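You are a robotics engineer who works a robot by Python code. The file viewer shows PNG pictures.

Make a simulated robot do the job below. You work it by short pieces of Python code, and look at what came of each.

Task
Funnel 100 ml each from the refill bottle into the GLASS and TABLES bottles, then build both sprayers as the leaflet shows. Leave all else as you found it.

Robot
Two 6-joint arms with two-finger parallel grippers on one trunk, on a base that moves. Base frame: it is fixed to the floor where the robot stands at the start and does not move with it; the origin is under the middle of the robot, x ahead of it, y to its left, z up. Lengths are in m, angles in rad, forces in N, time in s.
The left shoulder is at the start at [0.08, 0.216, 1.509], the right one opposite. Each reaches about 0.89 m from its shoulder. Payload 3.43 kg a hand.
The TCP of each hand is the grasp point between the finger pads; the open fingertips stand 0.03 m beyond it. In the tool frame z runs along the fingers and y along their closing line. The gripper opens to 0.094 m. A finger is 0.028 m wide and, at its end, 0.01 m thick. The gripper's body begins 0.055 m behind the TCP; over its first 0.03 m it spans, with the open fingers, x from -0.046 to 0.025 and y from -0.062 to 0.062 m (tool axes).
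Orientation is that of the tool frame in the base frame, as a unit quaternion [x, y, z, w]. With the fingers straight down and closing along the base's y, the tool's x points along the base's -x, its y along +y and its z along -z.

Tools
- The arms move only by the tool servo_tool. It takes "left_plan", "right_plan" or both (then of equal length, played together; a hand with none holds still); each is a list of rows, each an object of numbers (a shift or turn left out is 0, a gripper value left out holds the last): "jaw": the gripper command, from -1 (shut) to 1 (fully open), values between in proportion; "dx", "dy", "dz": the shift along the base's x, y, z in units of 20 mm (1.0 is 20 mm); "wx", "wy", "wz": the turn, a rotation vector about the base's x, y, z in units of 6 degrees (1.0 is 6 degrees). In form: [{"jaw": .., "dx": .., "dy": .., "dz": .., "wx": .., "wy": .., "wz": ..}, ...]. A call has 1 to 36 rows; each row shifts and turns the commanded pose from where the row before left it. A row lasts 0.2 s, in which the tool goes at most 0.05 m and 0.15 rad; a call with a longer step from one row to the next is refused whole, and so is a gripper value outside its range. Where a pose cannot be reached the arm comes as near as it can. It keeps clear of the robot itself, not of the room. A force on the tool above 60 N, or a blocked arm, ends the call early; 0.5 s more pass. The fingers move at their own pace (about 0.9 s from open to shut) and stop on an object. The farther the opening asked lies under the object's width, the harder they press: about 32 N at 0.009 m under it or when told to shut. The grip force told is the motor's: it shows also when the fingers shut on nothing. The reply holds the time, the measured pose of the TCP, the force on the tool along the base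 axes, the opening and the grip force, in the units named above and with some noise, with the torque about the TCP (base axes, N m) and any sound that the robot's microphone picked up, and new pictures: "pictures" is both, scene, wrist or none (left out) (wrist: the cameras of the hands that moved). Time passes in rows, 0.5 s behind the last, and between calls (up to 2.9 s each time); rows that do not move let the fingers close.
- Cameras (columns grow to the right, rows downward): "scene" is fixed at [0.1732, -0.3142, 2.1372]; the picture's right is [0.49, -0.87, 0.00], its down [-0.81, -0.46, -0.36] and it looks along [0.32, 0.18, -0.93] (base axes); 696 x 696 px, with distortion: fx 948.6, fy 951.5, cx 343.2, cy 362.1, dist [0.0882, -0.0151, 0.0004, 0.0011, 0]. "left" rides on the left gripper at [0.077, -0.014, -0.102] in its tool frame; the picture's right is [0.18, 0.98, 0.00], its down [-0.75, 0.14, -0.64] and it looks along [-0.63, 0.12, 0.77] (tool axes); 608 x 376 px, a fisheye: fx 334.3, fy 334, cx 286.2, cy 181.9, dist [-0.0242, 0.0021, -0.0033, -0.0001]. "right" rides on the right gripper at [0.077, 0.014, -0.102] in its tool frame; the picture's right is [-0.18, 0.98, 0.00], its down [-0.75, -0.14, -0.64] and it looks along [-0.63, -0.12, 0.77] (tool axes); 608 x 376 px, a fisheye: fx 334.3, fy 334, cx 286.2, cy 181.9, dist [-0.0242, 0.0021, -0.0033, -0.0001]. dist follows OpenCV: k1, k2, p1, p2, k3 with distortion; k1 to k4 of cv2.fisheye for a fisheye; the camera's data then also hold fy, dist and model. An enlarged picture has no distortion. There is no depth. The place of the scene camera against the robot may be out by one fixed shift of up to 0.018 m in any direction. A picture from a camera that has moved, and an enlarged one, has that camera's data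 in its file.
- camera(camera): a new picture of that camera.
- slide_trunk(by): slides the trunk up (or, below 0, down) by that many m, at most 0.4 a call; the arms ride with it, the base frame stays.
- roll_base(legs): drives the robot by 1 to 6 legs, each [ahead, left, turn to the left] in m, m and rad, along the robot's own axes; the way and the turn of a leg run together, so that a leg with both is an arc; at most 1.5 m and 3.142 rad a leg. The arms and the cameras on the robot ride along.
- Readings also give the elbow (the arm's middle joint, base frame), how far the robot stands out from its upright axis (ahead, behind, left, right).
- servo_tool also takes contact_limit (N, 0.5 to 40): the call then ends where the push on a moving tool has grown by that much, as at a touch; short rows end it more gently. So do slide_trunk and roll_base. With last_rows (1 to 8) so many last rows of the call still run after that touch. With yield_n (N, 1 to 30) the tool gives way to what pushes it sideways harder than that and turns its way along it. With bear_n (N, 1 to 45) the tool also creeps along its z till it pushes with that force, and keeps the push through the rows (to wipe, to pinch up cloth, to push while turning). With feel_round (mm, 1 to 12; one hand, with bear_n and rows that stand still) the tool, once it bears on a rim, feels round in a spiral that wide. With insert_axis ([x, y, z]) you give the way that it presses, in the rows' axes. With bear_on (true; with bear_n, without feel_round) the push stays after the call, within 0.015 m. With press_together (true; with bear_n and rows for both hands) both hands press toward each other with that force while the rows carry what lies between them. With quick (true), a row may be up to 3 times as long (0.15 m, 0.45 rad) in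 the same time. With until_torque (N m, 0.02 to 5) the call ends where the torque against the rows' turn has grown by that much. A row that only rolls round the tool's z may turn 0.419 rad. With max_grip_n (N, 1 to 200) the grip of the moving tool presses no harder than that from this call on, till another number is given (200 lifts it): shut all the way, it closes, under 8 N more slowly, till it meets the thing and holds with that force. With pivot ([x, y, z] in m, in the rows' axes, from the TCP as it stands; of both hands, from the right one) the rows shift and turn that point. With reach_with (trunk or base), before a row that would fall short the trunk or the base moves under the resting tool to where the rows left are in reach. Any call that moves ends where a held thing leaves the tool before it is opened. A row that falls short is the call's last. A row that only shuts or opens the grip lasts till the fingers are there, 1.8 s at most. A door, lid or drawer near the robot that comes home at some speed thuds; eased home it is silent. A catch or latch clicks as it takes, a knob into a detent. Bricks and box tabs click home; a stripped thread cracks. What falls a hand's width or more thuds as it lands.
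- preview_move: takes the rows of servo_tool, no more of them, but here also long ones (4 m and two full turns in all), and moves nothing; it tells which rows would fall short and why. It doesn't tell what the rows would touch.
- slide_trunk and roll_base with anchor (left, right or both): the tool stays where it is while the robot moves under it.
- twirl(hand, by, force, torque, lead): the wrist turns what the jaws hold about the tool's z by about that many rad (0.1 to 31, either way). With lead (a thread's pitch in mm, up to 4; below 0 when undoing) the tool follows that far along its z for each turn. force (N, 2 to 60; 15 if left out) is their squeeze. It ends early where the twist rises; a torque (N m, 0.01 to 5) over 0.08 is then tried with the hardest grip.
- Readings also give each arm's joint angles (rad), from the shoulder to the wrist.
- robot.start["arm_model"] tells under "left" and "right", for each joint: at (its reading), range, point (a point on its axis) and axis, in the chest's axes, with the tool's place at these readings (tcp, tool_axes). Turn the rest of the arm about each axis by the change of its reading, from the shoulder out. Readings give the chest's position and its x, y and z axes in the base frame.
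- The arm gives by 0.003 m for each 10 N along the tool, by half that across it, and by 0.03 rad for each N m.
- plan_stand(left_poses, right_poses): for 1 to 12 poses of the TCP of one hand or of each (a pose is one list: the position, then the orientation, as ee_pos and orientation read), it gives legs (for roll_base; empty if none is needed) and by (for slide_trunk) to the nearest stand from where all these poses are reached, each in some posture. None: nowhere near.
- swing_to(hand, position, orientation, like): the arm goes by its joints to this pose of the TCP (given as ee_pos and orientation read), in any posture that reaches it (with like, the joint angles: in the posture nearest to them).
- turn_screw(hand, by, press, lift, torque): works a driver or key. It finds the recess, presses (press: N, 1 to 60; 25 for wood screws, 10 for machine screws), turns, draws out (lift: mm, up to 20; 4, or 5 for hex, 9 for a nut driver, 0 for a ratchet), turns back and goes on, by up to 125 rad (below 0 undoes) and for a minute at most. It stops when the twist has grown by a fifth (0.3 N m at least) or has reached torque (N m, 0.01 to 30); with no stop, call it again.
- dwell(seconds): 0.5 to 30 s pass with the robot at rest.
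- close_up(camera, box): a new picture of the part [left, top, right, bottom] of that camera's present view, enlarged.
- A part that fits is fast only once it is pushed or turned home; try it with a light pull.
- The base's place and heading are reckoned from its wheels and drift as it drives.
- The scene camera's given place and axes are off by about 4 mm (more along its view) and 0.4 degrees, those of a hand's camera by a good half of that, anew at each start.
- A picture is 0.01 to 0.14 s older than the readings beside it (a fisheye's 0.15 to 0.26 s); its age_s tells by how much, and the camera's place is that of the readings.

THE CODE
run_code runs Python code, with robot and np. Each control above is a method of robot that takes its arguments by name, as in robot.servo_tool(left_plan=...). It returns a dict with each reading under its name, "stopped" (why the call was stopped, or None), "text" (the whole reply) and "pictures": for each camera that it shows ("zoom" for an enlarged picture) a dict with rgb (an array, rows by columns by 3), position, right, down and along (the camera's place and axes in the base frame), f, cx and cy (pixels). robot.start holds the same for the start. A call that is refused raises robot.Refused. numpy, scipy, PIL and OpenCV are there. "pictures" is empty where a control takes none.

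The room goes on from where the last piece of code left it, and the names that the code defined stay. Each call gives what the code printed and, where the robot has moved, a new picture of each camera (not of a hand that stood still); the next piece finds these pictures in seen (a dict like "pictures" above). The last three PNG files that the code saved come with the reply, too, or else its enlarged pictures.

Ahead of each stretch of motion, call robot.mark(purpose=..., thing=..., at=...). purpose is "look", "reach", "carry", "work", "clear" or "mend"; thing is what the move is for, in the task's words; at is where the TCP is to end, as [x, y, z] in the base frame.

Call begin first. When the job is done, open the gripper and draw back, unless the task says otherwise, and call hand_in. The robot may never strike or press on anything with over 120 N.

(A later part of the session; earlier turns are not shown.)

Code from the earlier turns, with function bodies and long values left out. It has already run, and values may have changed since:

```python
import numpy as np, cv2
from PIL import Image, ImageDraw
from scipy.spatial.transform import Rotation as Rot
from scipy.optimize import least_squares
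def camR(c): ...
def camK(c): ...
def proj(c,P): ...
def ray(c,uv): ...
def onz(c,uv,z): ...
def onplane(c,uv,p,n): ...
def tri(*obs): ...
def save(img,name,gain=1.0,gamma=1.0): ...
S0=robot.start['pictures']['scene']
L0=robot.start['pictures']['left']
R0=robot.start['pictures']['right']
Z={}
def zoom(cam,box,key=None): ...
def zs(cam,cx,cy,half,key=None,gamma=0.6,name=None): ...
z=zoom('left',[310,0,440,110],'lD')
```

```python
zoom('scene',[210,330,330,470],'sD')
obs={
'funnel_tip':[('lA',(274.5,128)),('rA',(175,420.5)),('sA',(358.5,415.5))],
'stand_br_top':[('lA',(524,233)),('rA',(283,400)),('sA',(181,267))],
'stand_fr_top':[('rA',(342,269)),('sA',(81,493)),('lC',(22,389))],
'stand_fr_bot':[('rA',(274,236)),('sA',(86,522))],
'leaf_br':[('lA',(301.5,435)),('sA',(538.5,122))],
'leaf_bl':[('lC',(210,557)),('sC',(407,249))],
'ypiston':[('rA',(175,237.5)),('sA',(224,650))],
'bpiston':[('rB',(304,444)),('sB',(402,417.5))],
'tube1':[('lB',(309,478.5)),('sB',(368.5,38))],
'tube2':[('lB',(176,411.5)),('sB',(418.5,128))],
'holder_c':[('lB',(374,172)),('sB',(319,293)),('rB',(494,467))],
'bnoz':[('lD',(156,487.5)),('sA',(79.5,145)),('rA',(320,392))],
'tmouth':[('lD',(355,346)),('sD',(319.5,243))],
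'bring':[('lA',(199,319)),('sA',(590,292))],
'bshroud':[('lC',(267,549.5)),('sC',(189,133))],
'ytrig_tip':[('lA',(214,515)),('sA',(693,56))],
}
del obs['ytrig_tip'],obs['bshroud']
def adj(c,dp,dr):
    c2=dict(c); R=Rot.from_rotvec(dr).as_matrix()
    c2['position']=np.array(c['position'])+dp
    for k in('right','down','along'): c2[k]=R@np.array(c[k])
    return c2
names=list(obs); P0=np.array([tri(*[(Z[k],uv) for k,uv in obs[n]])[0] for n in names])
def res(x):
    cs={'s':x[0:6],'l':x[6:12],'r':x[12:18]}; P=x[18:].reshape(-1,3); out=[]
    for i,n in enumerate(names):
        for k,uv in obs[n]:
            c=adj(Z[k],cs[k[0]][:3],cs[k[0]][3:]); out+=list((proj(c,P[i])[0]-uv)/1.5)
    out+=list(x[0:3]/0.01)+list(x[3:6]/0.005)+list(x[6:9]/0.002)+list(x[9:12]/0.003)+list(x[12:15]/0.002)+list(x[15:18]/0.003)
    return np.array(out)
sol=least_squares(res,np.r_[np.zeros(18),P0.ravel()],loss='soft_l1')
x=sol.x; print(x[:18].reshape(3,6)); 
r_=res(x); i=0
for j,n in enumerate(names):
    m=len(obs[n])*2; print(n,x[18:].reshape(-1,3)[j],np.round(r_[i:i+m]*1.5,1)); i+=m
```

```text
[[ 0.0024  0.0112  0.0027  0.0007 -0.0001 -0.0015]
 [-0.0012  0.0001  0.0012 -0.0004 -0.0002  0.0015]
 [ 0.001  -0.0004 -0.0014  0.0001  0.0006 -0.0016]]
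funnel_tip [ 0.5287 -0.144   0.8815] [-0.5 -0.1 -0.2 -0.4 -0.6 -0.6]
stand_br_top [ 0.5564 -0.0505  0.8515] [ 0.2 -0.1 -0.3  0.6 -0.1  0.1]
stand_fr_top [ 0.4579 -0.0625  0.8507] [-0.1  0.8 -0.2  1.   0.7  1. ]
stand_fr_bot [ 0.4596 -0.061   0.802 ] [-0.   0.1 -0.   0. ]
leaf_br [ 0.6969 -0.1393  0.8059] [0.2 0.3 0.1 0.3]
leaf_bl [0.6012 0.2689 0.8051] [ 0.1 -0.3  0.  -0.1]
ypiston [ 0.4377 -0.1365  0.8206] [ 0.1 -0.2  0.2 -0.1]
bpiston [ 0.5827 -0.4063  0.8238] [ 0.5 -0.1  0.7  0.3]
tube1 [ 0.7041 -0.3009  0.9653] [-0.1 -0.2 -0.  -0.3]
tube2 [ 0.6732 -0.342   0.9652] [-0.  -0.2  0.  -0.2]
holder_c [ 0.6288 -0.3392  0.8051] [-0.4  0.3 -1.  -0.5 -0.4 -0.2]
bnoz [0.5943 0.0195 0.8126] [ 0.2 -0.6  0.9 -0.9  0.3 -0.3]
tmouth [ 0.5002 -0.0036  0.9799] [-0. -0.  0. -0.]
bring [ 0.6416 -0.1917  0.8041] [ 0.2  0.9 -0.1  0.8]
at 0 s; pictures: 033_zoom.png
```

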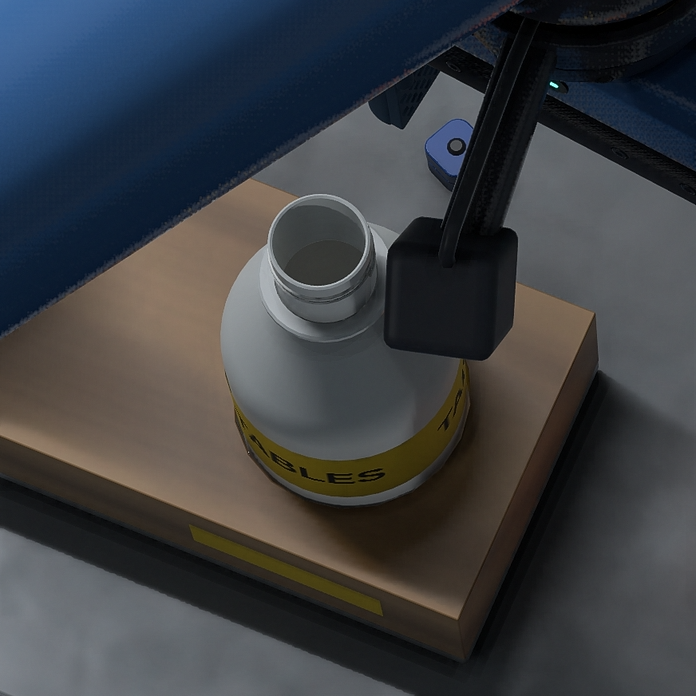

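```python
CAL={'s':x[0:6].copy()}
lib2=r'''
def adj(c,dp,dr):
    c2=dict(c); R=Rot.from_rotvec(dr).as_matrix()
    c2['position']=np.array(c['position'])+dp
    for k in('right','down','along'): c2[k]=R@np.array(c[k])
    return c2
def circ(c,r,n=(0,0,1),N=72,a0=0,a1=2*np.pi):
    n=np.array(n,float); n/=np.linalg.norm(n)
    u=np.cross(n,[0,1,0]) if abs(n[1])<0.9 else np.cross(n,[1,0,0])
    if abs(n[2])>0.99: u=np.array([1.,0,0])-n*n[0]
    u/=np.linalg.norm(u); v=np.cross(n,u); t=np.linspace(a0,a1,N)
    return np.array(c,float)+r*(np.outer(np.cos(t),u)+np.outer(np.sin(t),v))
def over(c,curves,name,gamma=0.6,rot=0,pts=(),scale=1,gain=1.0):
    a=(np.clip(c['rgb'].astype(float)/255*gain,0,1)**gamma*255).astype(np.uint8).copy()
    if scale!=1: a=cv2.resize(a,None,fx=scale,fy=scale,interpolation=cv2.INTER_CUBIC)
    cols=[(255,0,0),(0,255,0),(255,0,255),(0,255,255),(255,128,0)]
    for i,P in enumerate(curves):
        uv=(proj(c,P)+0.5)*scale-0.5
        if np.all(np.isfinite(uv)) and np.abs(uv).max()<1e5:
            cv2.polylines(a,[np.round(uv*16).astype(np.int32)],False,cols[i%5],1,cv2.LINE_AA,4)
    for i,p in enumerate(pts):
        u=(proj(c,p)[0]+0.5)*scale-0.5; cv2.drawMarker(a,(int(round(u[0])),int(round(u[1]))),cols[i%5],cv2.MARKER_CROSS,10,1)
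    Image.fromarray(np.rot90(a,rot)).save(name)
def fitcirc2d(P):
    P=np.array(P); A=np.c_[2*P[:,0],2*P[:,1],np.ones(len(P))]; b=(P[:,:2]**2).sum(1)
    s=np.linalg.lstsq(A,b,rcond=None)[0]; r=np.sqrt(s[2]+s[0]**2+s[1]**2)
    return s[:2],r,np.round((np.hypot(*(P[:,:2]-s[:2]).T)-r)*1000,2)
def circ_on(c,uvs,z):
    return fitcirc2d([onz(c,uv,z) for uv in uvs])
'''
open('lib2.py','w').write(lib2); exec(lib2)
def SC(c): return adj(c,CAL['s'][:3],CAL['s'][3:])
cl=x[6:12].copy(); cr=x[12:18].copy()
C={k:(SC(v) if k[0]=='s' else adj(v,cl[:3],cl[3:]) if k[0]=='l' else adj(v,cr[:3],cr[3:])) for k,v in Z.items()}
Sc=SC(S0)
T=0.80
for n,uv in [('tbl FR',(548,597)),('tbl BR',(636,316)),('tbl BL',(105,124)),('front',(200,482)),('front2',(420,566))]: print(n,onz(Sc,uv,T))
print('tbl FR (right cam)',onz(C['rB'],(61,107),T),'FL',onz(C['lC'],(532,360),T),onz(C['lC'],(0,307),T))
print('funnel rim',circ_on(C['sA'],[(261,472),(353,381),(446,474),(353,565),(287,408),(420,538)],T+0.001))
print('funnel rim L',circ_on(C['lA'],[(217,65),(320,181),(402,92),(240,135),(380,152),(370,4)],T+0.001))
print('spout',circ_on(C['sA'],[(343,416),(374,416),(358.5,400.5),(358.5,431)],0.8815))
print('bring',circ_on(C['sA'],[(541,292),(638,292),(590,247),(590,337)],T+0.007),circ_on(C['sA'],[(554,292),(625,292),(590,258),(590,326)],T+0.007))
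print('tmouth',circ_on(C['lD'],[(273,370),(437,325),(335,427),(375,264),(310,287),(405,398)],0.98), circ_on(C['sD'],[(267,243),(372,243),(319,194),(320,292)],0.98))
z=zoom('left',[0,0,160,100],'lE'); C['lE']=adj(z,cl[:3],cl[3:]); save(z['rgb'],'lE.png',gamma=0.5)
z=zoom('scene',[385,420,501,536],'sE'); C['sE']=SC(z); save(z['rgb'],'sE.png',gamma=0.6)
z=zoom('left',[470,40,570,120],'lF'); C['lF']=adj(z,cl[:3],cl[3:]); save(z['rgb'],'lF.png',gamma=0.7)
```

```text
tbl FR [ 0.4676 -0.4605  0.8   ]
tbl BR [ 0.9161 -0.4023  0.8   ]
tbl BL [0.809  0.5047 0.8   ]
front [0.3699 0.0426 0.8   ]
front2 [ 0.4185 -0.289   0.8   ]
tbl FR (right cam) [ 0.4476 -0.461   0.8   ] FL [0.3385 0.4481 0.8   ] [ 0.4031 -0.0946  0.8   ]
funnel rim (array([ 0.5295, -0.1437]), np.float64(0.03751083851045586), array([-0.62,  0.53, -0.62,  0.53,  0.08,  0.09]))
funnel rim L (array([ 0.5297, -0.1447]), np.float64(0.03786455307388525), array([-0.33,  0.35, -0.14,  0.17, -0.37,  0.31]))
spout (array([ 0.5285, -0.1443]), np.float64(0.0059239485594592195), array([-0.08, -0.08,  0.07,  0.08]))
bring (array([ 0.6409, -0.1916]), np.float64(0.019460344626216954), array([ 0.18,  0.18, -0.18, -0.18])) (array([ 0.6409, -0.1916]), np.float64(0.01447150658906395), array([-0.09, -0.1 ,  0.09,  0.1 ]))
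tmouth (array([ 0.5006, -0.0036]), np.float64(0.01315989173329934), array([-0.01,  0.02, -0.1 , -0.16,  0.15,  0.09])) (array([ 0.5002, -0.0036]), np.float64(0.013690992401578922), array([ 0.03,  0.03, -0.03, -0.03]))
at 0 s; pictures: lE.png, sE.png, lF.png
```

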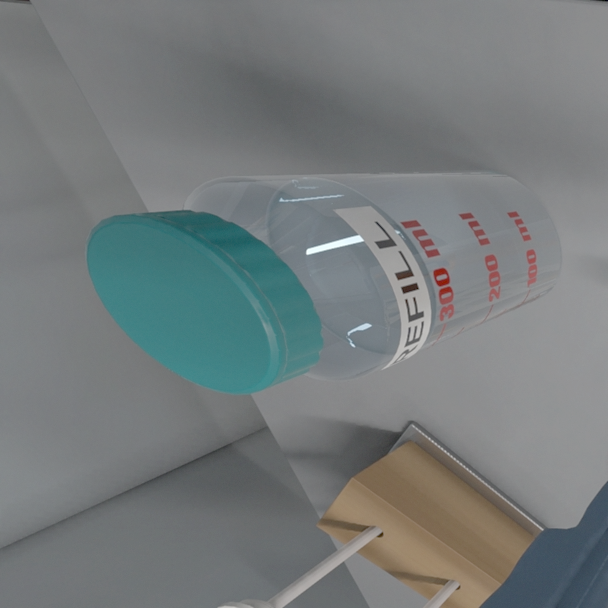

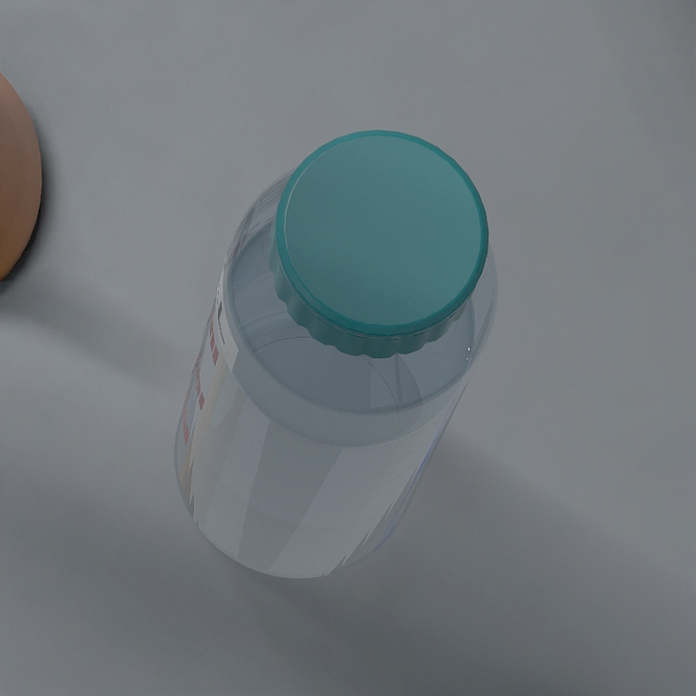

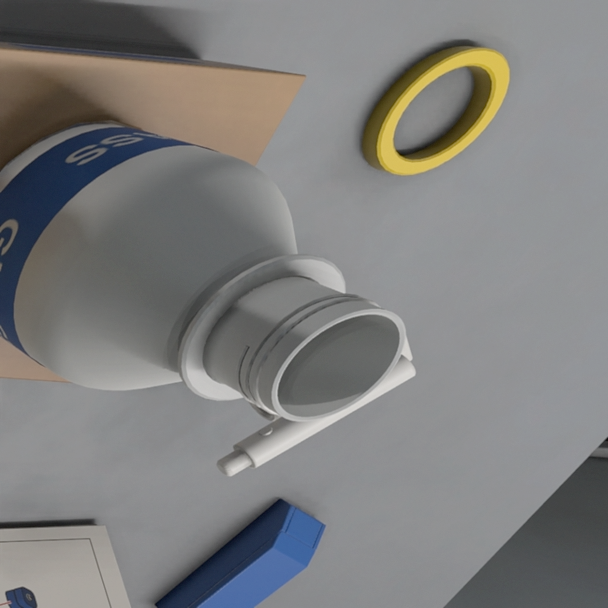

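```python
capc,e=tri((C['lE'],(181,303)),(C['sE'],(382,231))); print('cap top',capc,e)
print(circ_on(C['sE'],[(276,231),(489,231),(382,130),(382,334)],capc[2]-0.001))
for zz in (0.975,0.98,0.985,0.99):
  print(zz,circ_on(C['sE'],[(276,231),(489,231),(382,130),(382,334)],zz)[:2],circ_on(C['lE'],[(87,250),(125,216),(200,246),(275,330),(278,375),(243,393),(170,370),(110,310)],zz))
print('glass mouth',circ_on(C['lF'],[(272,405),(300,421),(360,397),(406,338),(385,310),(320,330),(284,370)],0.98))
print('yring',circ_on(C['lF'],[(377,150),(400,175),(470,145),(509,70),(480,48),(420,78)],T+0.007))
print('stand FL top',onz(C['lF'],(306,76),0.851))
B=np.array([capc[0],capc[1]])
cv=[circ([*B,T],0.029),circ([*B,capc[2]],0.021),circ([*B,capc[2]-0.018],0.021),circ([*B,T+0.14],0.029)]
over(C['sE'],cv,'o1.png'); over(C['lE'],cv,'o2.png',gamma=0.5)
M=np.array([0.5003,-0.0036])
cv=[circ([*M,0.851],0.032),circ([*M,0.98],0.0135),circ([*M,0.955],0.019),circ([*M,0.90],0.032)]
over(C['sD'],cv,'o3.png')
```

```text
cap top [ 0.5135 -0.262   1.0039] [1.1, 1.1]
(array([ 0.515 , -0.2621]), np.float64(0.02180405806706863), array([ 0.11,  0.11, -0.11, -0.11]))
0.975 (array([ 0.5233, -0.261 ]), np.float64(0.022339326074139982)) (array([ 0.5251, -0.2882]), np.float64(0.02491141400685959), array([ 0.25,  0.29, -0.64,  0.31,  0.31, -0.5 ,  0.27, -0.32]))
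0.98 (array([ 0.5218, -0.2612]), np.float64(0.022243438658444463)) (array([ 0.5233, -0.2835]), np.float64(0.024326587034927526), array([ 0.24,  0.29, -0.63,  0.3 ,  0.31, -0.49,  0.27, -0.31]))
0.985 (array([ 0.5203, -0.2614]), np.float64(0.022147551242753576)) (array([ 0.5215, -0.2788]), np.float64(0.02374176006300014), array([ 0.23,  0.28, -0.61,  0.29,  0.3 , -0.48,  0.26, -0.3 ]))
0.99 (array([ 0.5188, -0.2616]), np.float64(0.02205166382707776)) (array([ 0.5197, -0.2741]), np.float64(0.0231569330910694), array([ 0.23,  0.27, -0.6 ,  0.29,  0.29, -0.46,  0.26, -0.3 ]))
glass mouth (array([0.4844, 0.1323]), np.float64(0.01285598460193156), array([ 0.6 ,  0.25, -0.65,  0.28,  0.22, -0.09, -0.67]))
yring (array([0.4279, 0.2772]), np.float64(0.019440410388216568), array([ 0.14, -0.12,  0.11, -0.17,  0.23, -0.18]))
stand FL top [0.4296 0.184  0.851 ]
at 0 s; pictures: o1.png, o2.png, o3.png
```

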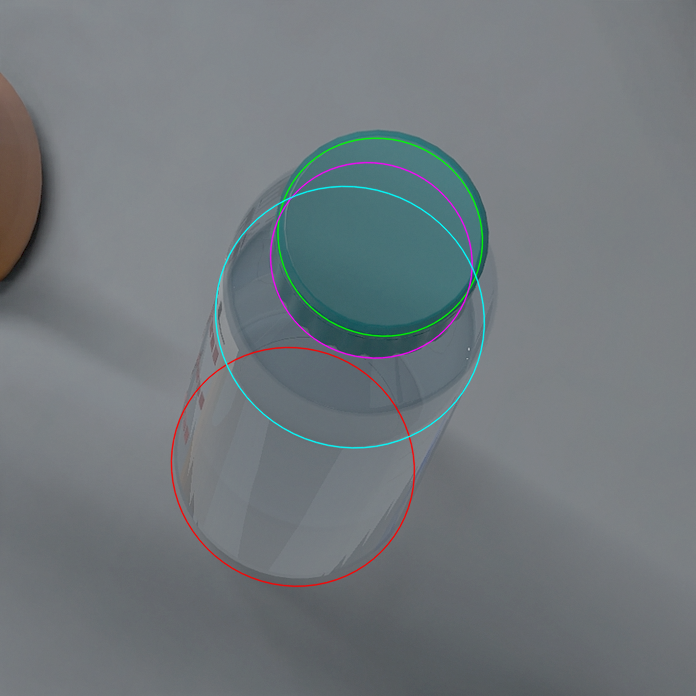

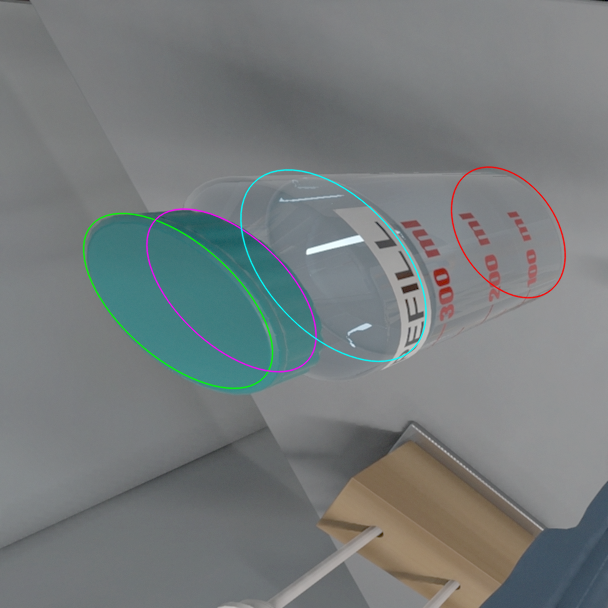

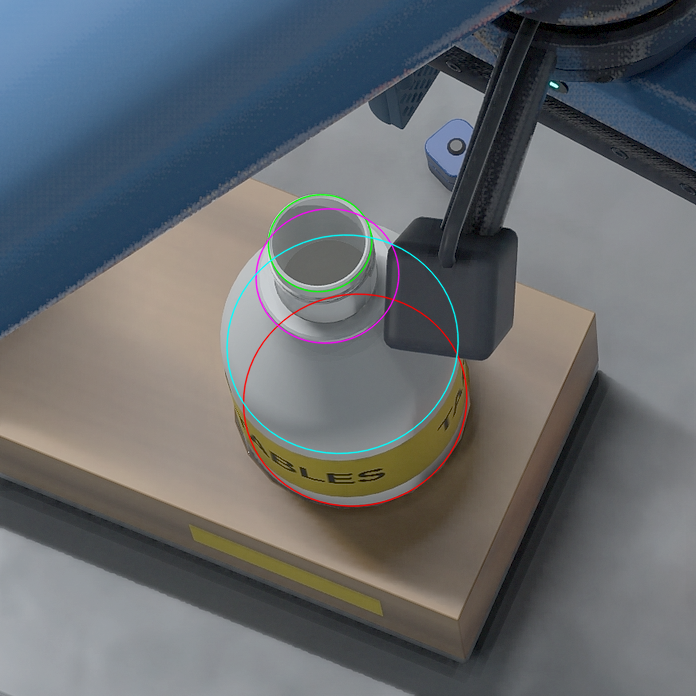

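```python
z=zoom('right',[360,70,520,230],'rF'); save(z['rgb'],'rF.png',gamma=0.45)
z=zoom('right',[70,110,230,270],'rG'); save(z['rgb'],'rG.png',gamma=0.45)
z=zoom('right',[465,120,545,200],'rH'); C['rH']=adj(z,cl[:3]*0+cr[:3],cr[3:])
F=np.array([0.5292,-0.144])
over(C['rH'],[circ([*F,T],0.0377),circ([*F,0.8815],0.006),circ([*F,0.85],0.007)],'o1.png')
```

```text
at 0 s; pictures: rF.png, rG.png, o1.png
```

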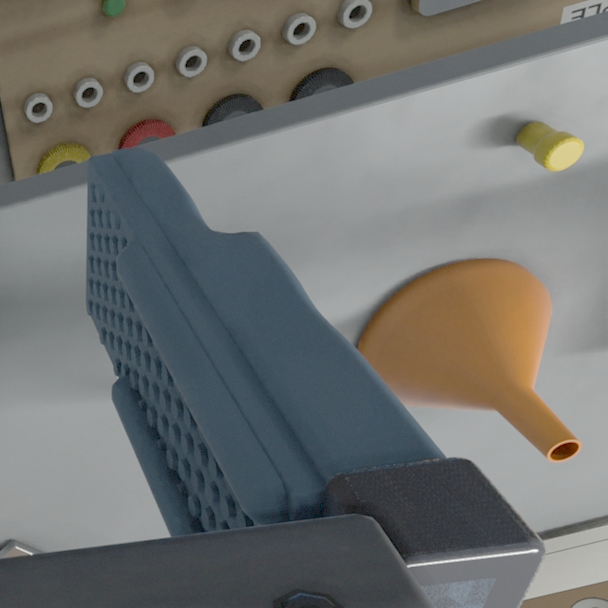

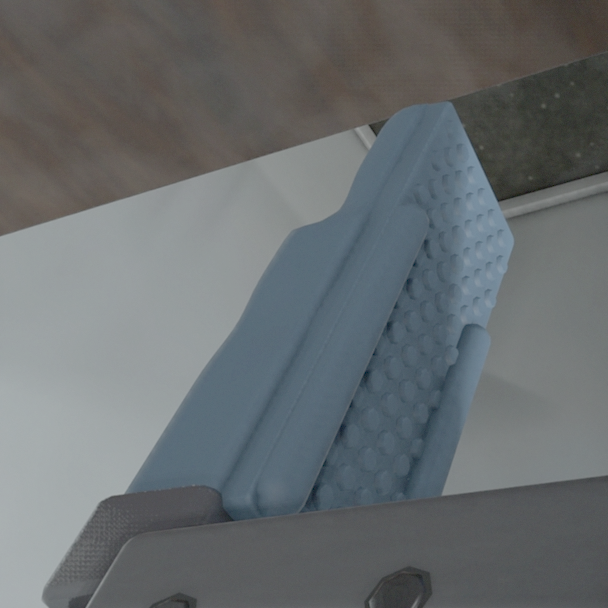

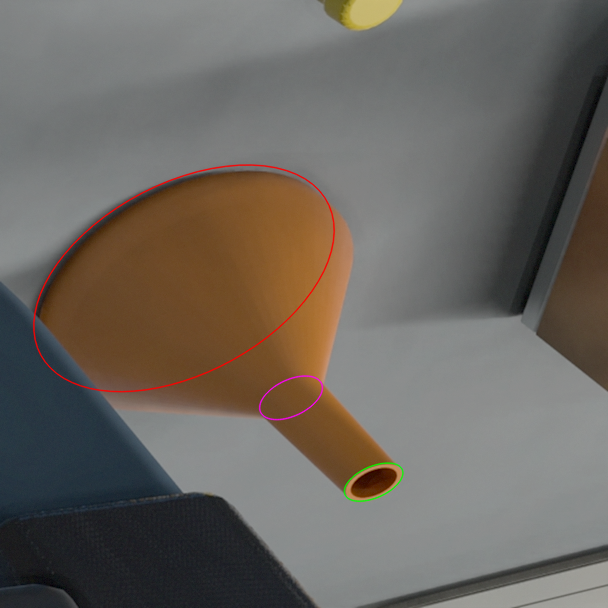

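```python
over(C['rH'],[circ([*F,T],0.0372),circ([*F,T+0.011],0.0372),circ([*F,0.85],0.007)],'o1.png')
st=robot.start
Rr=Rot.from_quat(st['right_orientation']).as_matrix(); pr=np.array(st['right_ee_pos'])
def intool(c,uv,y):
    p=onplane(c,uv,pr+Rr[:,1]*y,Rr[:,1]); return np.round(Rr.T@(p-pr)*1000,1)
for uv in [(88,158),(87,313),(130,240),(117,268),(250,520),(113,385),(170,535),(118,378)]: print('F',uv,intool(Z['rF'],uv,0.047))
for uv in [(450,102),(514,238),(428,212),(302,510),(488,330),(440,495)]: print('G',uv,intool(Z['rG'],uv,-0.047))
def intoolx(c,uv,xx):
    p=onplane(c,uv,pr+Rr[:,0]*xx,Rr[:,0]); return np.round(Rr.T@(p-pr)*1000,1)
for uv in [(88,158),(150,152),(213,231),(258,234),(315,305),(445,457)]: print('Fx',uv,intoolx(Z['rF'],uv,0.013))
lib3=r'''
AM=robot.start['arm_model']
JI=[0,1,3,4,5,6]
def fk_all(side,q,chest):
    m=AM[side]; R=np.eye(3); t=np.zeros(3); pts=[]; axs=[]
    for i in range(7):
        p=np.array(m['point'][i]); a=np.array(m['axis'][i])
        pts.append(R@p+t+chest); 
        if i==2: axs.append(np.zeros(3)); continue
        a=a/np.linalg.norm(a); axs.append(R@a)
        Ri=Rot.from_rotvec(a*(q[i]-m['at'][i])).as_matrix()
        t=t+R@(p-Ri@p); R=R@Ri
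    Rt=np.array(m['tool_axes']).T
    return R@np.array(m['tcp'])+t+chest, R@Rt, np.array(pts), np.array(axs)
def ik1(side,p,R,chest,q0,it=60):
    q=np.array(q0,float).copy(); rg=np.array(AM[side]['range'])
    for k in range(it):
        pp,RR,pts,axs=fk_all(side,q,chest)
        e=np.r_[p-pp,0.3*Rot.from_matrix(R@RR.T).as_rotvec()]
        if np.linalg.norm(e)<2e-5: break
        J=np.array([np.r_[np.cross(axs[i],pp-pts[i]),0.3*axs[i]] for i in JI]).T
        dq=J.T@np.linalg.solve(J@J.T+1e-5*np.eye(6),e)
        n=np.abs(dq).max()
        if n>0.4: dq*=0.4/n
        q[JI]+=dq; q=np.clip(q,rg[:,0],rg[:,1])
    return q,np.linalg.norm(e)
def margin(side,q):
    rg=np.array(AM[side]['range']); return np.minimum(q-rg[:,0],rg[:,1]-q)[JI].min()
def ikall(side,p,R,chest):
    out=[]; p=np.array(p,float); w=p-R[:,2]*0.205-chest-np.array(AM[side]['point'][1])
    yaw=np.arctan2(w[1],w[0])*(1 if side=='left' else -1)
    for j5 in(-2.4,-1.0,1.0,2.4):
      for j6 in(-1,1):
        for j7 in(-2,0,2):
            q,e=ik1(side,p,R,chest,[yaw,0.4,0,1.2,j5,j6,j7],30)
            if e<1e-3 and not any(np.abs(q-o).max()<0.05 for o in out): out.append(q)
    return out
def unit(v): v=np.array(v,float); return v/np.linalg.norm(v)
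def frame(z,x):
    z=unit(z); x=np.array(x,float); x=unit(x-z*(x@z)); return np.array([x,np.cross(z,x),z]).T
def Rz(d): return Rot.from_euler('z',d,degrees=True).as_matrix()
def Rax(a,d): return Rot.from_rotvec(unit(a)*np.radians(d)).as_matrix()
def hz(yaw,pitch=0,roll=0):
    "tool z at heading yaw, pitch down; roll 0 = camera underneath (as from the start pose), 180 = camera on top"
    y,p=np.radians([yaw,pitch]); z=np.array([np.cos(y)*np.cos(p),np.sin(y)*np.cos(p),-np.sin(p)])
    x=np.array([-np.cos(y)*np.sin(p),-np.sin(y)*np.sin(p),-np.cos(p)])
    return Rax(z,roll)@frame(z,x)
def down(yaw=0): return hz(yaw,90)
'''
open('lib3.py','w').write(lib3); exec(lib3)
ch=np.array(st['chest position'])
for s in('left','right'):
    p,R,pts,ax=fk_all(s,st[s+'_joint angles'],ch); print(p,st[s+'_ee_pos'],np.linalg.norm(pts[3]-pts[1]),np.linalg.norm(pts[5]-pts[3]))
print(down(0))
```

```text
F (88, 158) [16.9 47.  21.2]
F (87, 313) [-9.5 47.  19.8]
F (130, 240) [15.3 47.  -0.5]
F (117, 268) [ 8.2 47.   4.5]
F (250, 520) [  7.8  47.  -42.7]
F (113, 385) [-12.   47.    3.8]
F (170, 535) [-15.1  47.  -23.9]
F (118, 378) [-8.8 47.   1.5]
G (450, 102) [ 13.  -47.   28.3]
G (514, 238) [-14.3 -47.   29. ]
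G (428, 212) [  7.4 -47.    7.5]
G (302, 510) [  6.1 -47.  -42. ]
G (488, 330) [-15.4 -47.    7.3]
G (440, 495) [-16.7 -47.  -23. ]
Fx (88, 158) [13. 49. 29.]
Fx (150, 152) [13.  57.8 27.4]
Fx (213, 231) [13.  58.4  2.2]
Fx (258, 234) [13.  63.1 -0.2]
Fx (315, 305) [ 13.   63.  -16.8]
Fx (445, 457) [ 13.   63.5 -42.5]
[ 0.5257 -0.0737  1.0867] [0.5264, -0.0741, 1.0856] 0.3643976948335431 0.31967147198334744
[ 0.3288 -0.4007  1.0311] [0.3294, -0.4012, 1.0306] 0.3643204496044655 0.319714387947164
[[-1.  0.  0.]
 [ 0.  1.  0.]
 [-0.  0. -1.]]
at 0 s; pictures: o1.png
```

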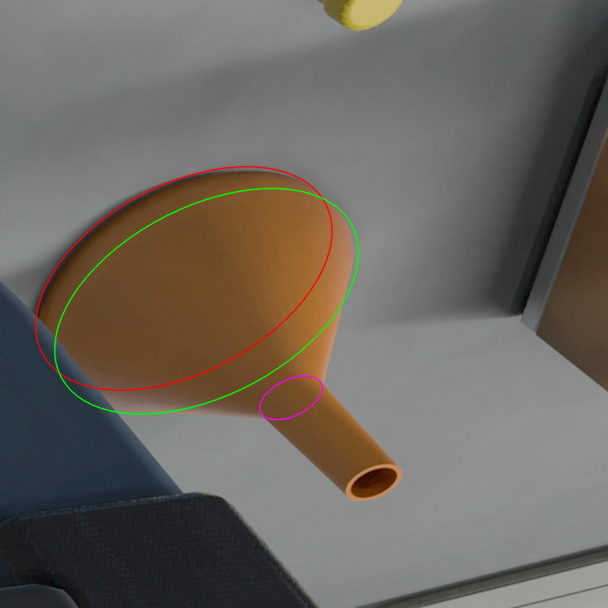

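```python
for k in ['s_bpump','s_ypump','s_trig']: C[k]=SC(Z[k])
print('ypump collar',circ_on(C['s_ypump'],[(262,335),(330,264),(469,365),(380,449),(440,420),(300,425)],T+0.024))
print('bpump collar',circ_on(C['s_bpump'],[(217,430),(320,493),(421,400),(260,482),(395,455)],T+0.024))
for n,uv,h in [('yshroud',(523,309),0.018),('bshroud',(114,253),0.018),('btrig',(468,298),0.014),('ytrig',(451,352),0.014),('leaf TL',(158,103),0.27),('leaf TR',(460,177),0.27)]:
    print(n,onz(Sc,uv,T+h))
print('leaf TL',tri((Sc,(158,103)),(adj(L0,cl[:3],cl[3:]),(529,330))))
print('button',tri((Sc,(108,657)),(C['lC'],(168,138))))
print('base front',tri((Sc,(163,599)),(C['lC'],(115,257))))
print('shelf plate',tri((Sc,(237,487)),(C['rA'],(203,27))))
save(S0['rgb'],'a.png',gamma=0.5); save(cv2.resize(R0['rgb'],None,fx=1.6,fy=1.6),'b.png',gamma=0.45)
z=zoom('right',[0,0,300,200]); save(z['rgb'],'c.png',gamma=0.45)
```

```text
ypump collar (array([ 0.8514, -0.3307]), np.float64(0.017715809717099087), array([-0.1 , -0.07,  0.38,  0.04, -0.51,  0.24]))
bpump collar (array([0.5089, 0.2743]), np.float64(0.017866653161613812), array([-0.02,  0.02,  0.03,  0.02, -0.05]))
yshroud [ 0.8346 -0.2481  0.818 ]
bshroud [0.6108 0.3493 0.818 ]
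btrig [ 0.8126 -0.1665  0.814 ]
ytrig [ 0.7202 -0.1841  0.814 ]
leaf TL [0.7438 0.2992 1.07  ]
leaf TR [ 0.8395 -0.1063  1.07  ]
leaf TL (array([0.7451, 0.3016, 1.0664]), [0.7, 0.7])
button (array([0.0842, 0.1486, 0.2711]), [1.3, 1.3])
base front (array([0.221 , 0.1219, 0.2482]), [1.5, 1.5])
shelf plate (array([0.4174, 0.056 , 0.5205]), [16.7, 16.7])
at 0 s; pictures: a.png, b.png, c.png
```

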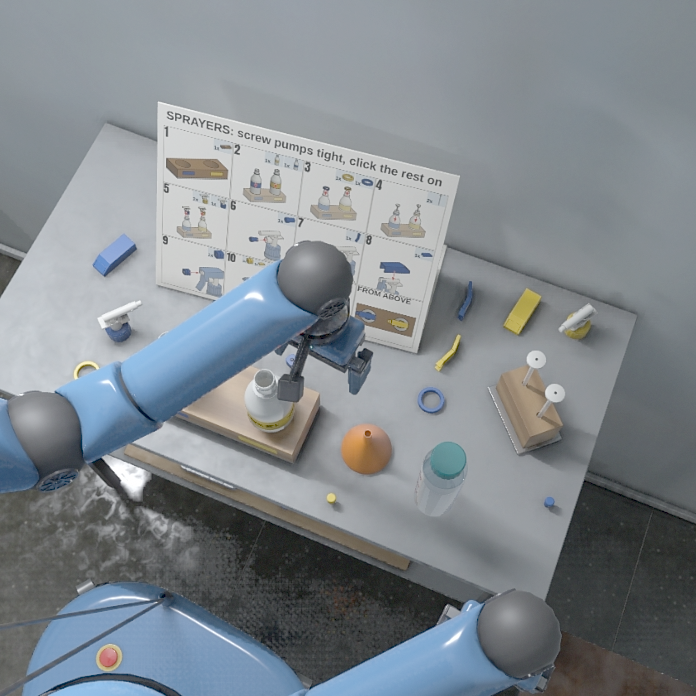

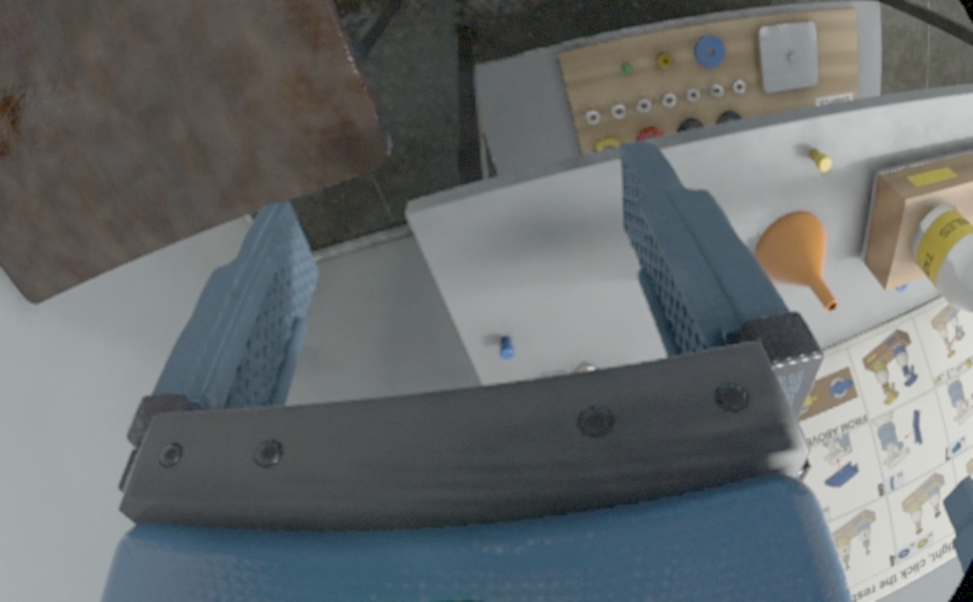

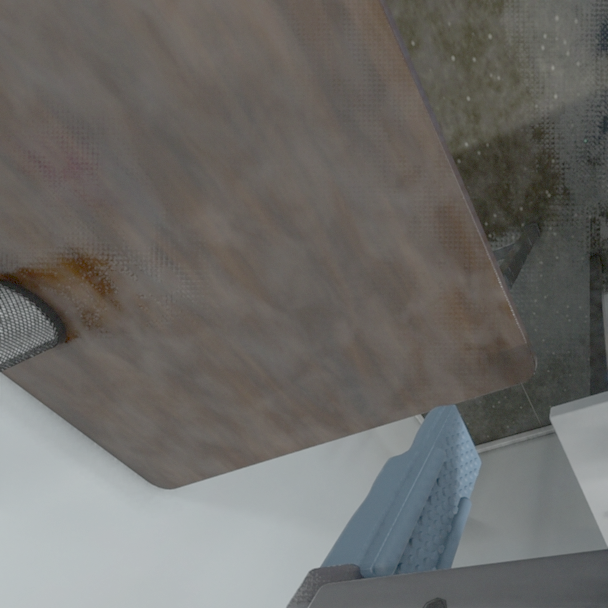

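```python
import time
R0c=adj(R0,cr[:3],cr[3:])
for zz in (0.6,0.7,0.75,0.8): print(zz,onz(Sc,(565,632),zz),onz(Sc,(696,680),zz),onz(R0c,(243,103),zz),onz(R0c,(22,189),zz))
for zz in (0.2,0.3,0.4,0.5): print(zz,onz(Sc,(407,570),zz),onz(R0c,(349,34),zz),onz(R0c,(297,40),zz),onz(R0c,(549,1),zz))
lib4=r'''
from scipy.spatial.transform import Slerp
ST={'r':robot.start}
def upd(r):
    if 'left_ee_pos' in r: ST['r']=r
    return r
def pose(s):
    r=ST['r']; return np.array(r[s+'_ee_pos'],float),Rot.from_quat(r[s+'_orientation']).as_matrix()
def joints(s): return np.array(ST['r'][s+'_joint angles'],float)
def width(s): return float(ST['r'][s+'_width'])
def chest(): return np.array(ST['r']['chest position'],float)
def chestR(): return np.array(ST['r']['chest axes'],float).T
def jaw(w): return float(np.clip(w/0.094*2-1,-1,1))
JAW={'left':1.0,'right':1.0}
def boxpts(lo,hi,step=0.007):
    ax=[np.linspace(l,h,max(2,int(np.ceil((h-l)/step))+1)) for l,h in zip(lo,hi)]
    G=np.stack(np.meshgrid(*ax,indexing='ij'),-1).reshape(-1,3)
    m=np.any(np.isclose(G,lo)|np.isclose(G,hi),1); return G[m]
def cylpts(r,z0,z1,step=0.012):
    t=np.linspace(0,2*np.pi,max(8,int(2*np.pi*r/step)),endpoint=False); zs=np.linspace(z0,z1,max(2,int(abs(z1-z0)/step)+1))
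    return np.array([[r*np.cos(a),r*np.sin(a),z] for a in t for z in zs])
_F=np.vstack([boxpts([-.014,0,.003],[.014,.010,.03],.004),boxpts([-.015,0,-.055],[.015,.016,.003],.006)])
_B=np.vstack([boxpts([-.046,-.062,-.085],[.025,.062,-.055],.01),boxpts([-.046,-.062,-.125],[.03,.062,-.085],.014),cylpts(.04,-.24,-.125)])
def handparts(s,w):
    cy=-0.014 if s=='left' else 0.014
    cam=np.vstack([boxpts([.064,cy-.017,-.132],[.104,cy+.017,-.09],.01),boxpts([.03,cy/2-.01,-.15],[.08,cy/2+.01,-.125],.012)])
    return {'fing':np.vstack([_F+[0,w/2,0],_F*[1,-1,1]-[0,w/2,0]]),'body':_B,'cam':cam}
def sd_cyl(c,r,z0,z1):
    c=np.array(c[:2],float)
    def f(P):
        a=np.hypot(P[:,0]-c[0],P[:,1]-c[1])-r; b=np.maximum(z0-P[:,2],P[:,2]-z1)
        return np.minimum(np.maximum(a,b),0)+np.hypot(np.maximum(a,0),np.maximum(b,0))
    return f
def sd_box(c,half,R=np.eye(3)):
    c=np.array(c,float); half=np.array(half,float)
    def f(P):
        q=np.abs((P-c)@R)-half; return np.linalg.norm(np.maximum(q,0),axis=1)+np.minimum(q.max(1),0)
    return f
def sd_union(*fs): return lambda P: np.min([f(P) for f in fs],0)
OB={}
def capsule(a,b,r):
    a=np.array(a); b=np.array(b); L=np.linalg.norm(b-a); z=(b-a)/L; R=frame(z,[0.3,0.5,0.81] if abs(z@unit([0.3,0.5,0.81]))<0.9 else [1,0,0])
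    return a+cylpts(r,0,L,0.025)@R.T
def clearance(s,p,R,w,q=None,held=None,skip=(),ch=None):
    parts={k:p+v@R.T for k,v in handparts(s,w).items()}
    if held is not None: parts['held']=p+held@R.T
    if q is not None:
        ch=chest() if ch is None else ch; CR=chestR()
        pts=fk_all(s,q,np.zeros(3))[2]@CR.T+ch; parts['arm']=np.vstack([capsule(pts[3],pts[5],0.04),capsule(pts[1],pts[3],0.05)])
    out={}
    for k,P in parts.items():
        for n,f in OB.items():
            if n in skip or (k,n) in skip: continue
            out[(k,n)]=f(P).min()
    return out,parts
def W(p=None,R=None,j=None,v=0.2,w=0.65,hold=0.0): return dict(p=p,R=R,j=j,v=v,w=w,hold=hold)
def traj(s,wps,blend=0.4,start=None,dt=0.02):
    p,R=pose(s) if start is None else start; j=JAW[s]
    P=[p]; Q=[Rot.from_matrix(R).as_quat()]; J=[j]
    for wp in wps:
        p2=p if wp['p'] is None else np.array(wp['p'],float); R2=R if wp['R'] is None else wp['R']; j2=j if wp['j'] is None else wp['j']
        rv=Rot.from_matrix(R2@R.T).as_rotvec(); Tt=max(np.linalg.norm(p2-p)/wp['v'],np.linalg.norm(rv)/wp['w'],dt)
        n=int(np.ceil(Tt/dt)); u=np.arange(1,n+1)/n
        P+=list(p+np.outer(u,p2-p)); Q+=list((Rot.from_rotvec(np.outer(u,rv))*Rot.from_matrix(R)).as_quat()); J+=[j2]*n
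        m=int(round(wp['hold']/dt)); P+=[P[-1]]*m; Q+=[Q[-1]]*m; J+=[j2]*m
        p,R,j=p2,R2,j2
    P=np.array(P); Q=np.array(Q); J=np.array(J)
    for i in range(1,len(Q)):
        if Q[i]@Q[i-1]<0: Q[i]*=-1
    k=int(round(blend/dt))
    if k>1:
        def sm(A):
            A=np.vstack([[A[0]]*(k-1),A,[A[-1]]*(k-1)]); c=np.cumsum(np.vstack([A[:1]*0,A]),0); return (c[k:]-c[:-k])/k
        P=sm(P); Q=sm(Q); J=np.r_[[J[0]]*((k-1)//2),J,[J[-1]]*(k-1-(k-1)//2)]
    n=max(1,int(np.ceil((len(P)-1)*dt/0.2-1e-9))); idx=np.linspace(0,len(P)-1,n+1)
    Pi=np.stack([np.interp(idx,np.arange(len(P)),P[:,i]) for i in range(3)],1)
    Qi=np.stack([np.interp(idx,np.arange(len(P)),Q[:,i]) for i in range(4)],1)
    Ji=J[np.round(idx).astype(int)]
    return [(Pi[i],Rot.from_quat(Qi[i]).as_matrix(),float(Ji[i])) for i in range(n+1)]
def torows(tr,jaws=True):
    out=[]
    for a,b in zip(tr[:-1],tr[1:]):
        d=(b[0]-a[0])/0.02; w=np.degrees(Rot.from_matrix(b[1]@a[1].T).as_rotvec())/6
        row=dict(dx=float(d[0]),dy=float(d[1]),dz=float(d[2]),wx=float(w[0]),wy=float(w[1]),wz=float(w[2]))
        if jaws: row['jaw']=b[2]
        out.append(row)
    return out
def track(s,tr,q0=None,ch=None):
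    q=joints(s) if q0 is None else np.array(q0); ch=chest() if ch is None else ch; CR=chestR(); qs=[]; es=[]
    for p,R,j in tr:
        q,e=ik1(s,CR.T@(p-ch),CR.T@R,np.zeros(3),q); qs.append(q); es.append(e)
    return np.array(qs),np.array(es)
def check(s,tr,q0=None,held=None,skip=(),ch=None,w=None,thr=0.02,quiet=False):
    qs,es=track(s,tr,q0,ch); best={}
    for i,((p,R,j),q) in enumerate(zip(tr,qs)):
        o,_=clearance(s,p,R,(j+1)/2*0.094 if w is None else w,q,held,skip,ch)
        for k,v in o.items():
            if k not in best or v<best[k][0]: best[k]=(v,i)
    if not quiet:
        print(s,'rows',len(tr)-1,'ikerr %.4f@%d'%(es.max(),es.argmax()),'margin %.2f'%min(margin(s,q) for q in qs),'max dq %.2f'%(np.abs(np.diff(qs,axis=0)).max() if len(qs)>1 else 0),'q_end',np.round(qs[-1],2))
        print('   near:',[(k[0],k[1],round(v*1000,1),i) for k,(v,i) in sorted(best.items(),key=lambda t:t[1][0]) if v<thr])
    return qs
def pad(tr,n,front=0):
    tr=[tr[0]]*front+list(tr); return tr+[tr[-1]]*(n+1-len(tr))
def between(trl,trr,ql=None,qr=None,wl=None,wr=None):
    from scipy.spatial import cKDTree
    n=max(len(trl),len(trr))-1; trl=pad(trl,n); trr=pad(trr,n)
    a,_=track('left',trl,ql); b,_=track('right',trr,qr); best=(9,0,'','')
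    for i in range(n+1):
        A=clearance('left',trl[i][0],trl[i][1],(trl[i][2]+1)/2*.094 if wl is None else wl,a[i],skip=tuple(OB))[1]
        Bp=clearance('right',trr[i][0],trr[i][1],(trr[i][2]+1)/2*.094 if wr is None else wr,b[i],skip=tuple(OB))[1]
        for kb,PB in Bp.items():
            t=cKDTree(PB)
            for ka,PA in A.items():
                d=t.query(PA)[0].min()
                if d<best[0]: best=(round(d,4),i,ka,kb)
    print('   between arms',best)
def brief(r,sides=('left','right')):
    for s in sides:
        print(s,'p',np.array(r[s+'_ee_pos']),'F',r[s+'_force'],'T',r[s+'_wrist_torque'],'w',r[s+'_width'],'g',r[s+'_gripper_force'],'q',np.round(r[s+'_joint angles'],2))
    ex=[l for l in r['text'].split('\n') if not l.startswith(('left_','right_','trunk travel','robot x','stands out','chest','time'))]
    print('t',r['time'],'stopped:',r['stopped'],'|',' / '.join(ex),'| chest',r['chest position'])
def run(left=None,right=None,quiet=False,**kw):
    trs={k:v for k,v in(('left',left),('right',right)) if v is not None}
    n=max(len(t) for t in trs.values())-1; rows={k:torows(pad(t,n)) for k,t in trs.items()}
    i=0
    while i<n:
        m=min(36,n-i)
        r=upd(robot.servo_tool(**{k+'_plan':v[i:i+m] for k,v in rows.items()},**kw))
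        for k in rows: JAW[k]=rows[k][i+m-1]['jaw']
        i+=m
        if r['stopped']: break
    if not quiet:
        brief(r,tuple(trs))
        for k,t in trs.items():
            p,R=pose(k); print('  ',k,'err mm',np.round((p-t[-1][0])*1000,1),'deg',np.round(np.degrees(Rot.from_matrix(R@t[-1][1].T).as_rotvec()),2))
    return r
def preview(left=None,right=None):
    trs={k:v for k,v in(('left',left),('right',right)) if v is not None}
    n=max(len(t) for t in trs.values())-1
    r=robot.preview_move(**{k+'_plan':torows(pad(t,n))[:36] for k,t in trs.items()}); print('   preview:',r['text'][:700]); return r
'''
open('lib4.py','w').write(lib4); exec(lib4)
p,R=pose('left'); hp=handparts('left',0.094)
z=zoom('scene',[250,230,420,400]); c=SC(z); a=(np.clip(c['rgb']/255,0,1)**0.6*255).astype(np.uint8).copy()
for k,col in zip(hp,[(255,0,0),(0,255,0),(255,255,0)]):
    for u in proj(c,p+hp[k]@R.T): cv2.circle(a,(int(u[0]),int(u[1])),1,col,-1)
Image.fromarray(a).save('o1.png')
```

```text
0.6 [ 0.476  -0.5283  0.6   ] [ 0.5102 -0.726   0.6   ] [ 0.4966 -0.5102  0.6   ] [ 0.5766 -1.1963  0.6   ]
0.7 [ 0.4565 -0.5136  0.7   ] [ 0.4885 -0.6985  0.7   ] [ 0.4507 -0.4868  0.7   ] [ 0.5156 -1.0441  0.7   ]
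0.75 [ 0.4467 -0.5063  0.75  ] [ 0.4776 -0.6848  0.75  ] [ 0.4277 -0.4752  0.75  ] [ 0.4851 -0.9679  0.75  ]
0.8 [ 0.437 -0.499  0.8  ] [ 0.4668 -0.6711  0.8   ] [ 0.4047 -0.4635  0.8   ] [ 0.4546 -0.8918  0.8   ]
0.2 [ 0.5074 -0.2636  0.2   ] [ 0.5172 -0.2547  0.2   ] [ 0.5125 -0.4037  0.2   ] [0.4147 0.4731 0.2   ]
0.3 [ 0.4903 -0.2657  0.3   ] [ 0.4887 -0.2688  0.3   ] [ 0.4846 -0.4018  0.3   ] [0.3972 0.3809 0.3   ]
0.4 [ 0.4732 -0.2677  0.4   ] [ 0.4603 -0.2829  0.4   ] [ 0.4566 -0.3999  0.4   ] [0.3798 0.2887 0.4   ]
0.5 [ 0.4561 -0.2697  0.5   ] [ 0.4318 -0.297   0.5   ] [ 0.4287 -0.398   0.5   ] [0.3623 0.1966 0.5   ]
at 0 s; pictures: o1.png
```

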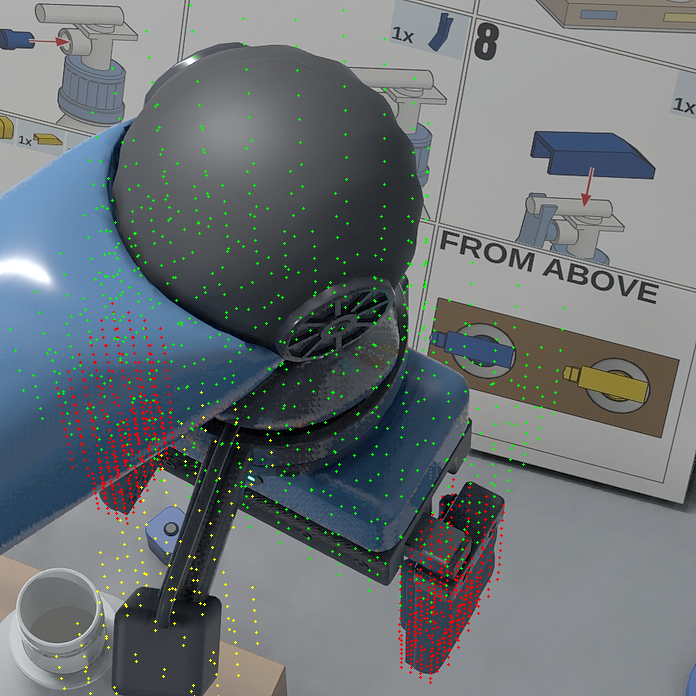

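```python
BT=np.array([0.5003,-0.0036]); BG=np.array([0.4844,0.1323]); RF=np.array([0.5148,-0.2621]); FU=np.array([0.5288,-0.1442])
def bottle(c): return sd_union(sd_cyl(c,0.0335,0.8,0.925),sd_cyl(c,0.027,0.9,0.94),sd_cyl(c,0.02,0.9,0.958),sd_cyl(c,0.0142,0.9,0.98))
a=np.array([0.601,0.269,0.803]); b=np.array([0.697,-0.139,0.803]); c_=np.array([0.7451,0.3016,1.0664])
u=unit(b-a); v=unit((c_-a)-u*((c_-a)@u)); n=np.cross(u,v); Lh=(c_-a)@v; Lw=np.linalg.norm(b-a)
n=n if n[0]>0 else -n
OB.clear()
OB.update(table=sd_box([0.628,0.022,0.785],[0.236,0.458,0.015],Rz(6.8)),
 stand=sd_box([0.493,0.0667,0.8255],[0.05,0.1245,0.0255],Rz(6.7)),
 glass=bottle(BG),tables=bottle(BT),
 leaflet=sd_box(a+u*Lw/2+v*Lh/2+n*0.008,[Lw/2+0.008,Lh/2+0.003,0.01],np.array([u,v,n]).T),
 refill=sd_union(sd_cyl(RF,0.0295,0.8,0.975),sd_cyl(RF,0.022,0.9,1.004)),
 funnel=sd_union(sd_cyl(FU,0.0377,0.8,0.815),sd_cyl(FU,0.03,0.8,0.83),sd_cyl(FU,0.019,0.8,0.842),sd_cyl(FU,0.007,0.8,0.882)),
 ypiston=sd_cyl([0.4377,-0.1365],0.006,0.8,0.822),bpiston=sd_cyl([0.5827,-0.4063],0.006,0.8,0.822),
 holder=sd_union(sd_box([0.6887,-0.3215,0.835],[0.03,0.056,0.035],Rz(-36.9)),sd_cyl([0.7041,-0.3009],0.012,0.8,0.966),sd_cyl([0.6732,-0.342],0.012,0.8,0.966)),
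 bpump=sd_cyl([0.5089,0.2743],0.045,0.8,0.86),ypump=sd_cyl([0.8514,-0.3307],0.045,0.8,0.86),
 side=sd_box([0.15,-0.85,0.6],[0.33,0.36,0.13],Rz(8)),wall=sd_box([1.0,0.05,1.0],[0.1,2,1],Rz(6.8)))
ch=chest()
def show(s,p,R,ch=None,lab=''):
    sols=ikall(s,p,R,chest() if ch is None else ch); print(lab,s,np.round(p,3),[ (np.round(q,2).tolist(),round(margin(s,q),2)) for q in sols])
    return sols
for pit in (90,75,65): show('right',np.r_[FU,0.883],hz(0,pit),lab=f'spout {pit}')
for pit in (60,70): show('left',np.r_[BG,1.03],hz(-10,pit),lab=f'fun G {pit}'); show('left',np.r_[BT,1.03],hz(-20,pit),lab=f'fun T {pit}')
for yaw in (10,30,45):
  for pit in (10,20):
    for roll in (0,180): show('right',np.r_[RF,0.89],hz(yaw,pit,roll),lab=f'refill {yaw} {pit} {roll}')
```

```text
spout 90 right [ 0.529 -0.144  0.883] [([-0.16, 0.32, 0.0, 1.09, 0.0, -1.41, 0.16], np.float64(0.6))]
spout 75 right [ 0.529 -0.144  0.883] [([-0.18, 0.15, 0.0, 1.3, -0.05, -1.19, 0.19], np.float64(0.82))]
spout 65 right [ 0.529 -0.144  0.883] [([-0.19, 0.06, 0.0, 1.37, -0.1, -1.0, 0.23], np.float64(1.0))]
fun G 60 left [0.484 0.132 1.03 ] [([-0.21, -0.11, 0.0, 1.99, -0.02, -1.36, 0.04], np.float64(0.57))]
fun T 60 left [ 0.5   -0.004  1.03 ] [([-0.52, 0.06, 0.0, 1.81, -0.09, -1.35, 0.16], np.float64(0.65))]
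fun G 70 left [0.484 0.132 1.03 ] [([-0.21, -0.01, 0.0, 1.94, -0.01, -1.58, 0.03], np.float64(0.43))]
fun T 70 left [ 0.5   -0.004  1.03 ] [([-0.5, 0.16, 0.0, 1.74, -0.05, -1.55, 0.15], np.float64(0.46))]
refill 10 10 0 right [ 0.515 -0.262  0.89 ] [([0.33, -0.05, 0.0, 0.98, -0.91, 0.65, 0.7], np.float64(0.95)), ([0.33, -0.05, 0.0, 0.98, 2.23, -0.65, -2.45], np.float64(0.56))]
refill 10 10 180 right [ 0.515 -0.262  0.89 ] [([0.33, -0.05, 0.0, 0.98, -0.91, 0.65, -2.45], np.float64(0.56)), ([0.33, -0.05, 0.0, 0.98, 2.23, -0.65, 0.7], np.float64(0.63))]
refill 10 20 0 right [ 0.515 -0.262  0.89 ] [([0.32, -0.11, 0.0, 1.18, 1.78, -0.47, -1.99], np.float64(1.01)), ([0.32, -0.11, 0.0, 1.18, -1.36, 0.47, 1.15], np.float64(1.04))]
refill 10 20 180 right [ 0.515 -0.262  0.89 ] [([0.32, -0.11, 0.0, 1.18, -1.36, 0.47, -1.99], np.float64(1.01)), ([0.32, -0.11, 0.0, 1.18, 1.78, -0.47, 1.15], np.float64(1.04))]
refill 30 10 0 right [ 0.515 -0.262  0.89 ] [([0.52, 0.1, 0.0, 0.8, 1.77, -1.05, -2.25], np.float64(0.75)), ([0.52, 0.1, 0.0, 0.8, -1.37, 1.05, 0.89], np.float64(0.76))]
refill 30 10 180 right [ 0.515 -0.262  0.89 ] [([0.52, 0.1, 0.0, 0.8, -1.37, 1.05, -2.25], np.float64(0.75)), ([0.52, 0.1, 0.0, 0.8, 1.77, -1.05, 0.89], np.float64(0.76))]
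refill 30 20 0 right [ 0.515 -0.262  0.89 ] [([0.49, 0.02, 0.0, 1.04, 1.5, -0.93, -1.96], np.float64(1.0)), ([0.49, 0.02, 0.0, 1.04, -1.64, 0.93, 1.18], np.float64(1.0))]
refill 30 20 180 right [ 0.515 -0.262  0.89 ] [([0.49, 0.02, 0.0, 1.04, -1.64, 0.93, -1.96], np.float64(1.0)), ([0.49, 0.02, 0.0, 1.04, 1.5, -0.93, 1.19], np.float64(1.0))]
refill 45 10 0 right [ 0.515 -0.262  0.89 ] [([0.58, 0.33, 0.0, 0.44, 1.6, -1.3, -2.35], np.float64(0.41)), ([0.58, 0.33, 0.0, 0.44, -1.54, 1.3, 0.79], np.float64(0.41))]
refill 45 10 180 right [ 0.515 -0.262  0.89 ] [([0.57, 0.33, 0.0, 0.45, -1.55, 1.3, -2.35], np.float64(0.41)), ([0.58, 0.33, 0.0, 0.45, 1.6, -1.3, 0.79], np.float64(0.41))]
refill 45 20 0 right [ 0.515 -0.262  0.89 ] [([0.55, 0.18, 0.0, 0.84, 1.38, -1.2, -2.05], np.float64(0.8)), ([0.55, 0.18, 0.0, 0.84, -1.76, 1.2, 1.09], np.float64(0.8))]
refill 45 20 180 right [ 0.515 -0.262  0.89 ] [([0.55, 0.18, 0.0, 0.84, -1.76, 1.2, -2.05], np.float64(0.81)), ([0.55, 0.18, 0.0, 0.84, 1.38, -1.2, 1.09], np.float64(0.81))]
at 0 s; pictures: none, as the robot has not moved
```

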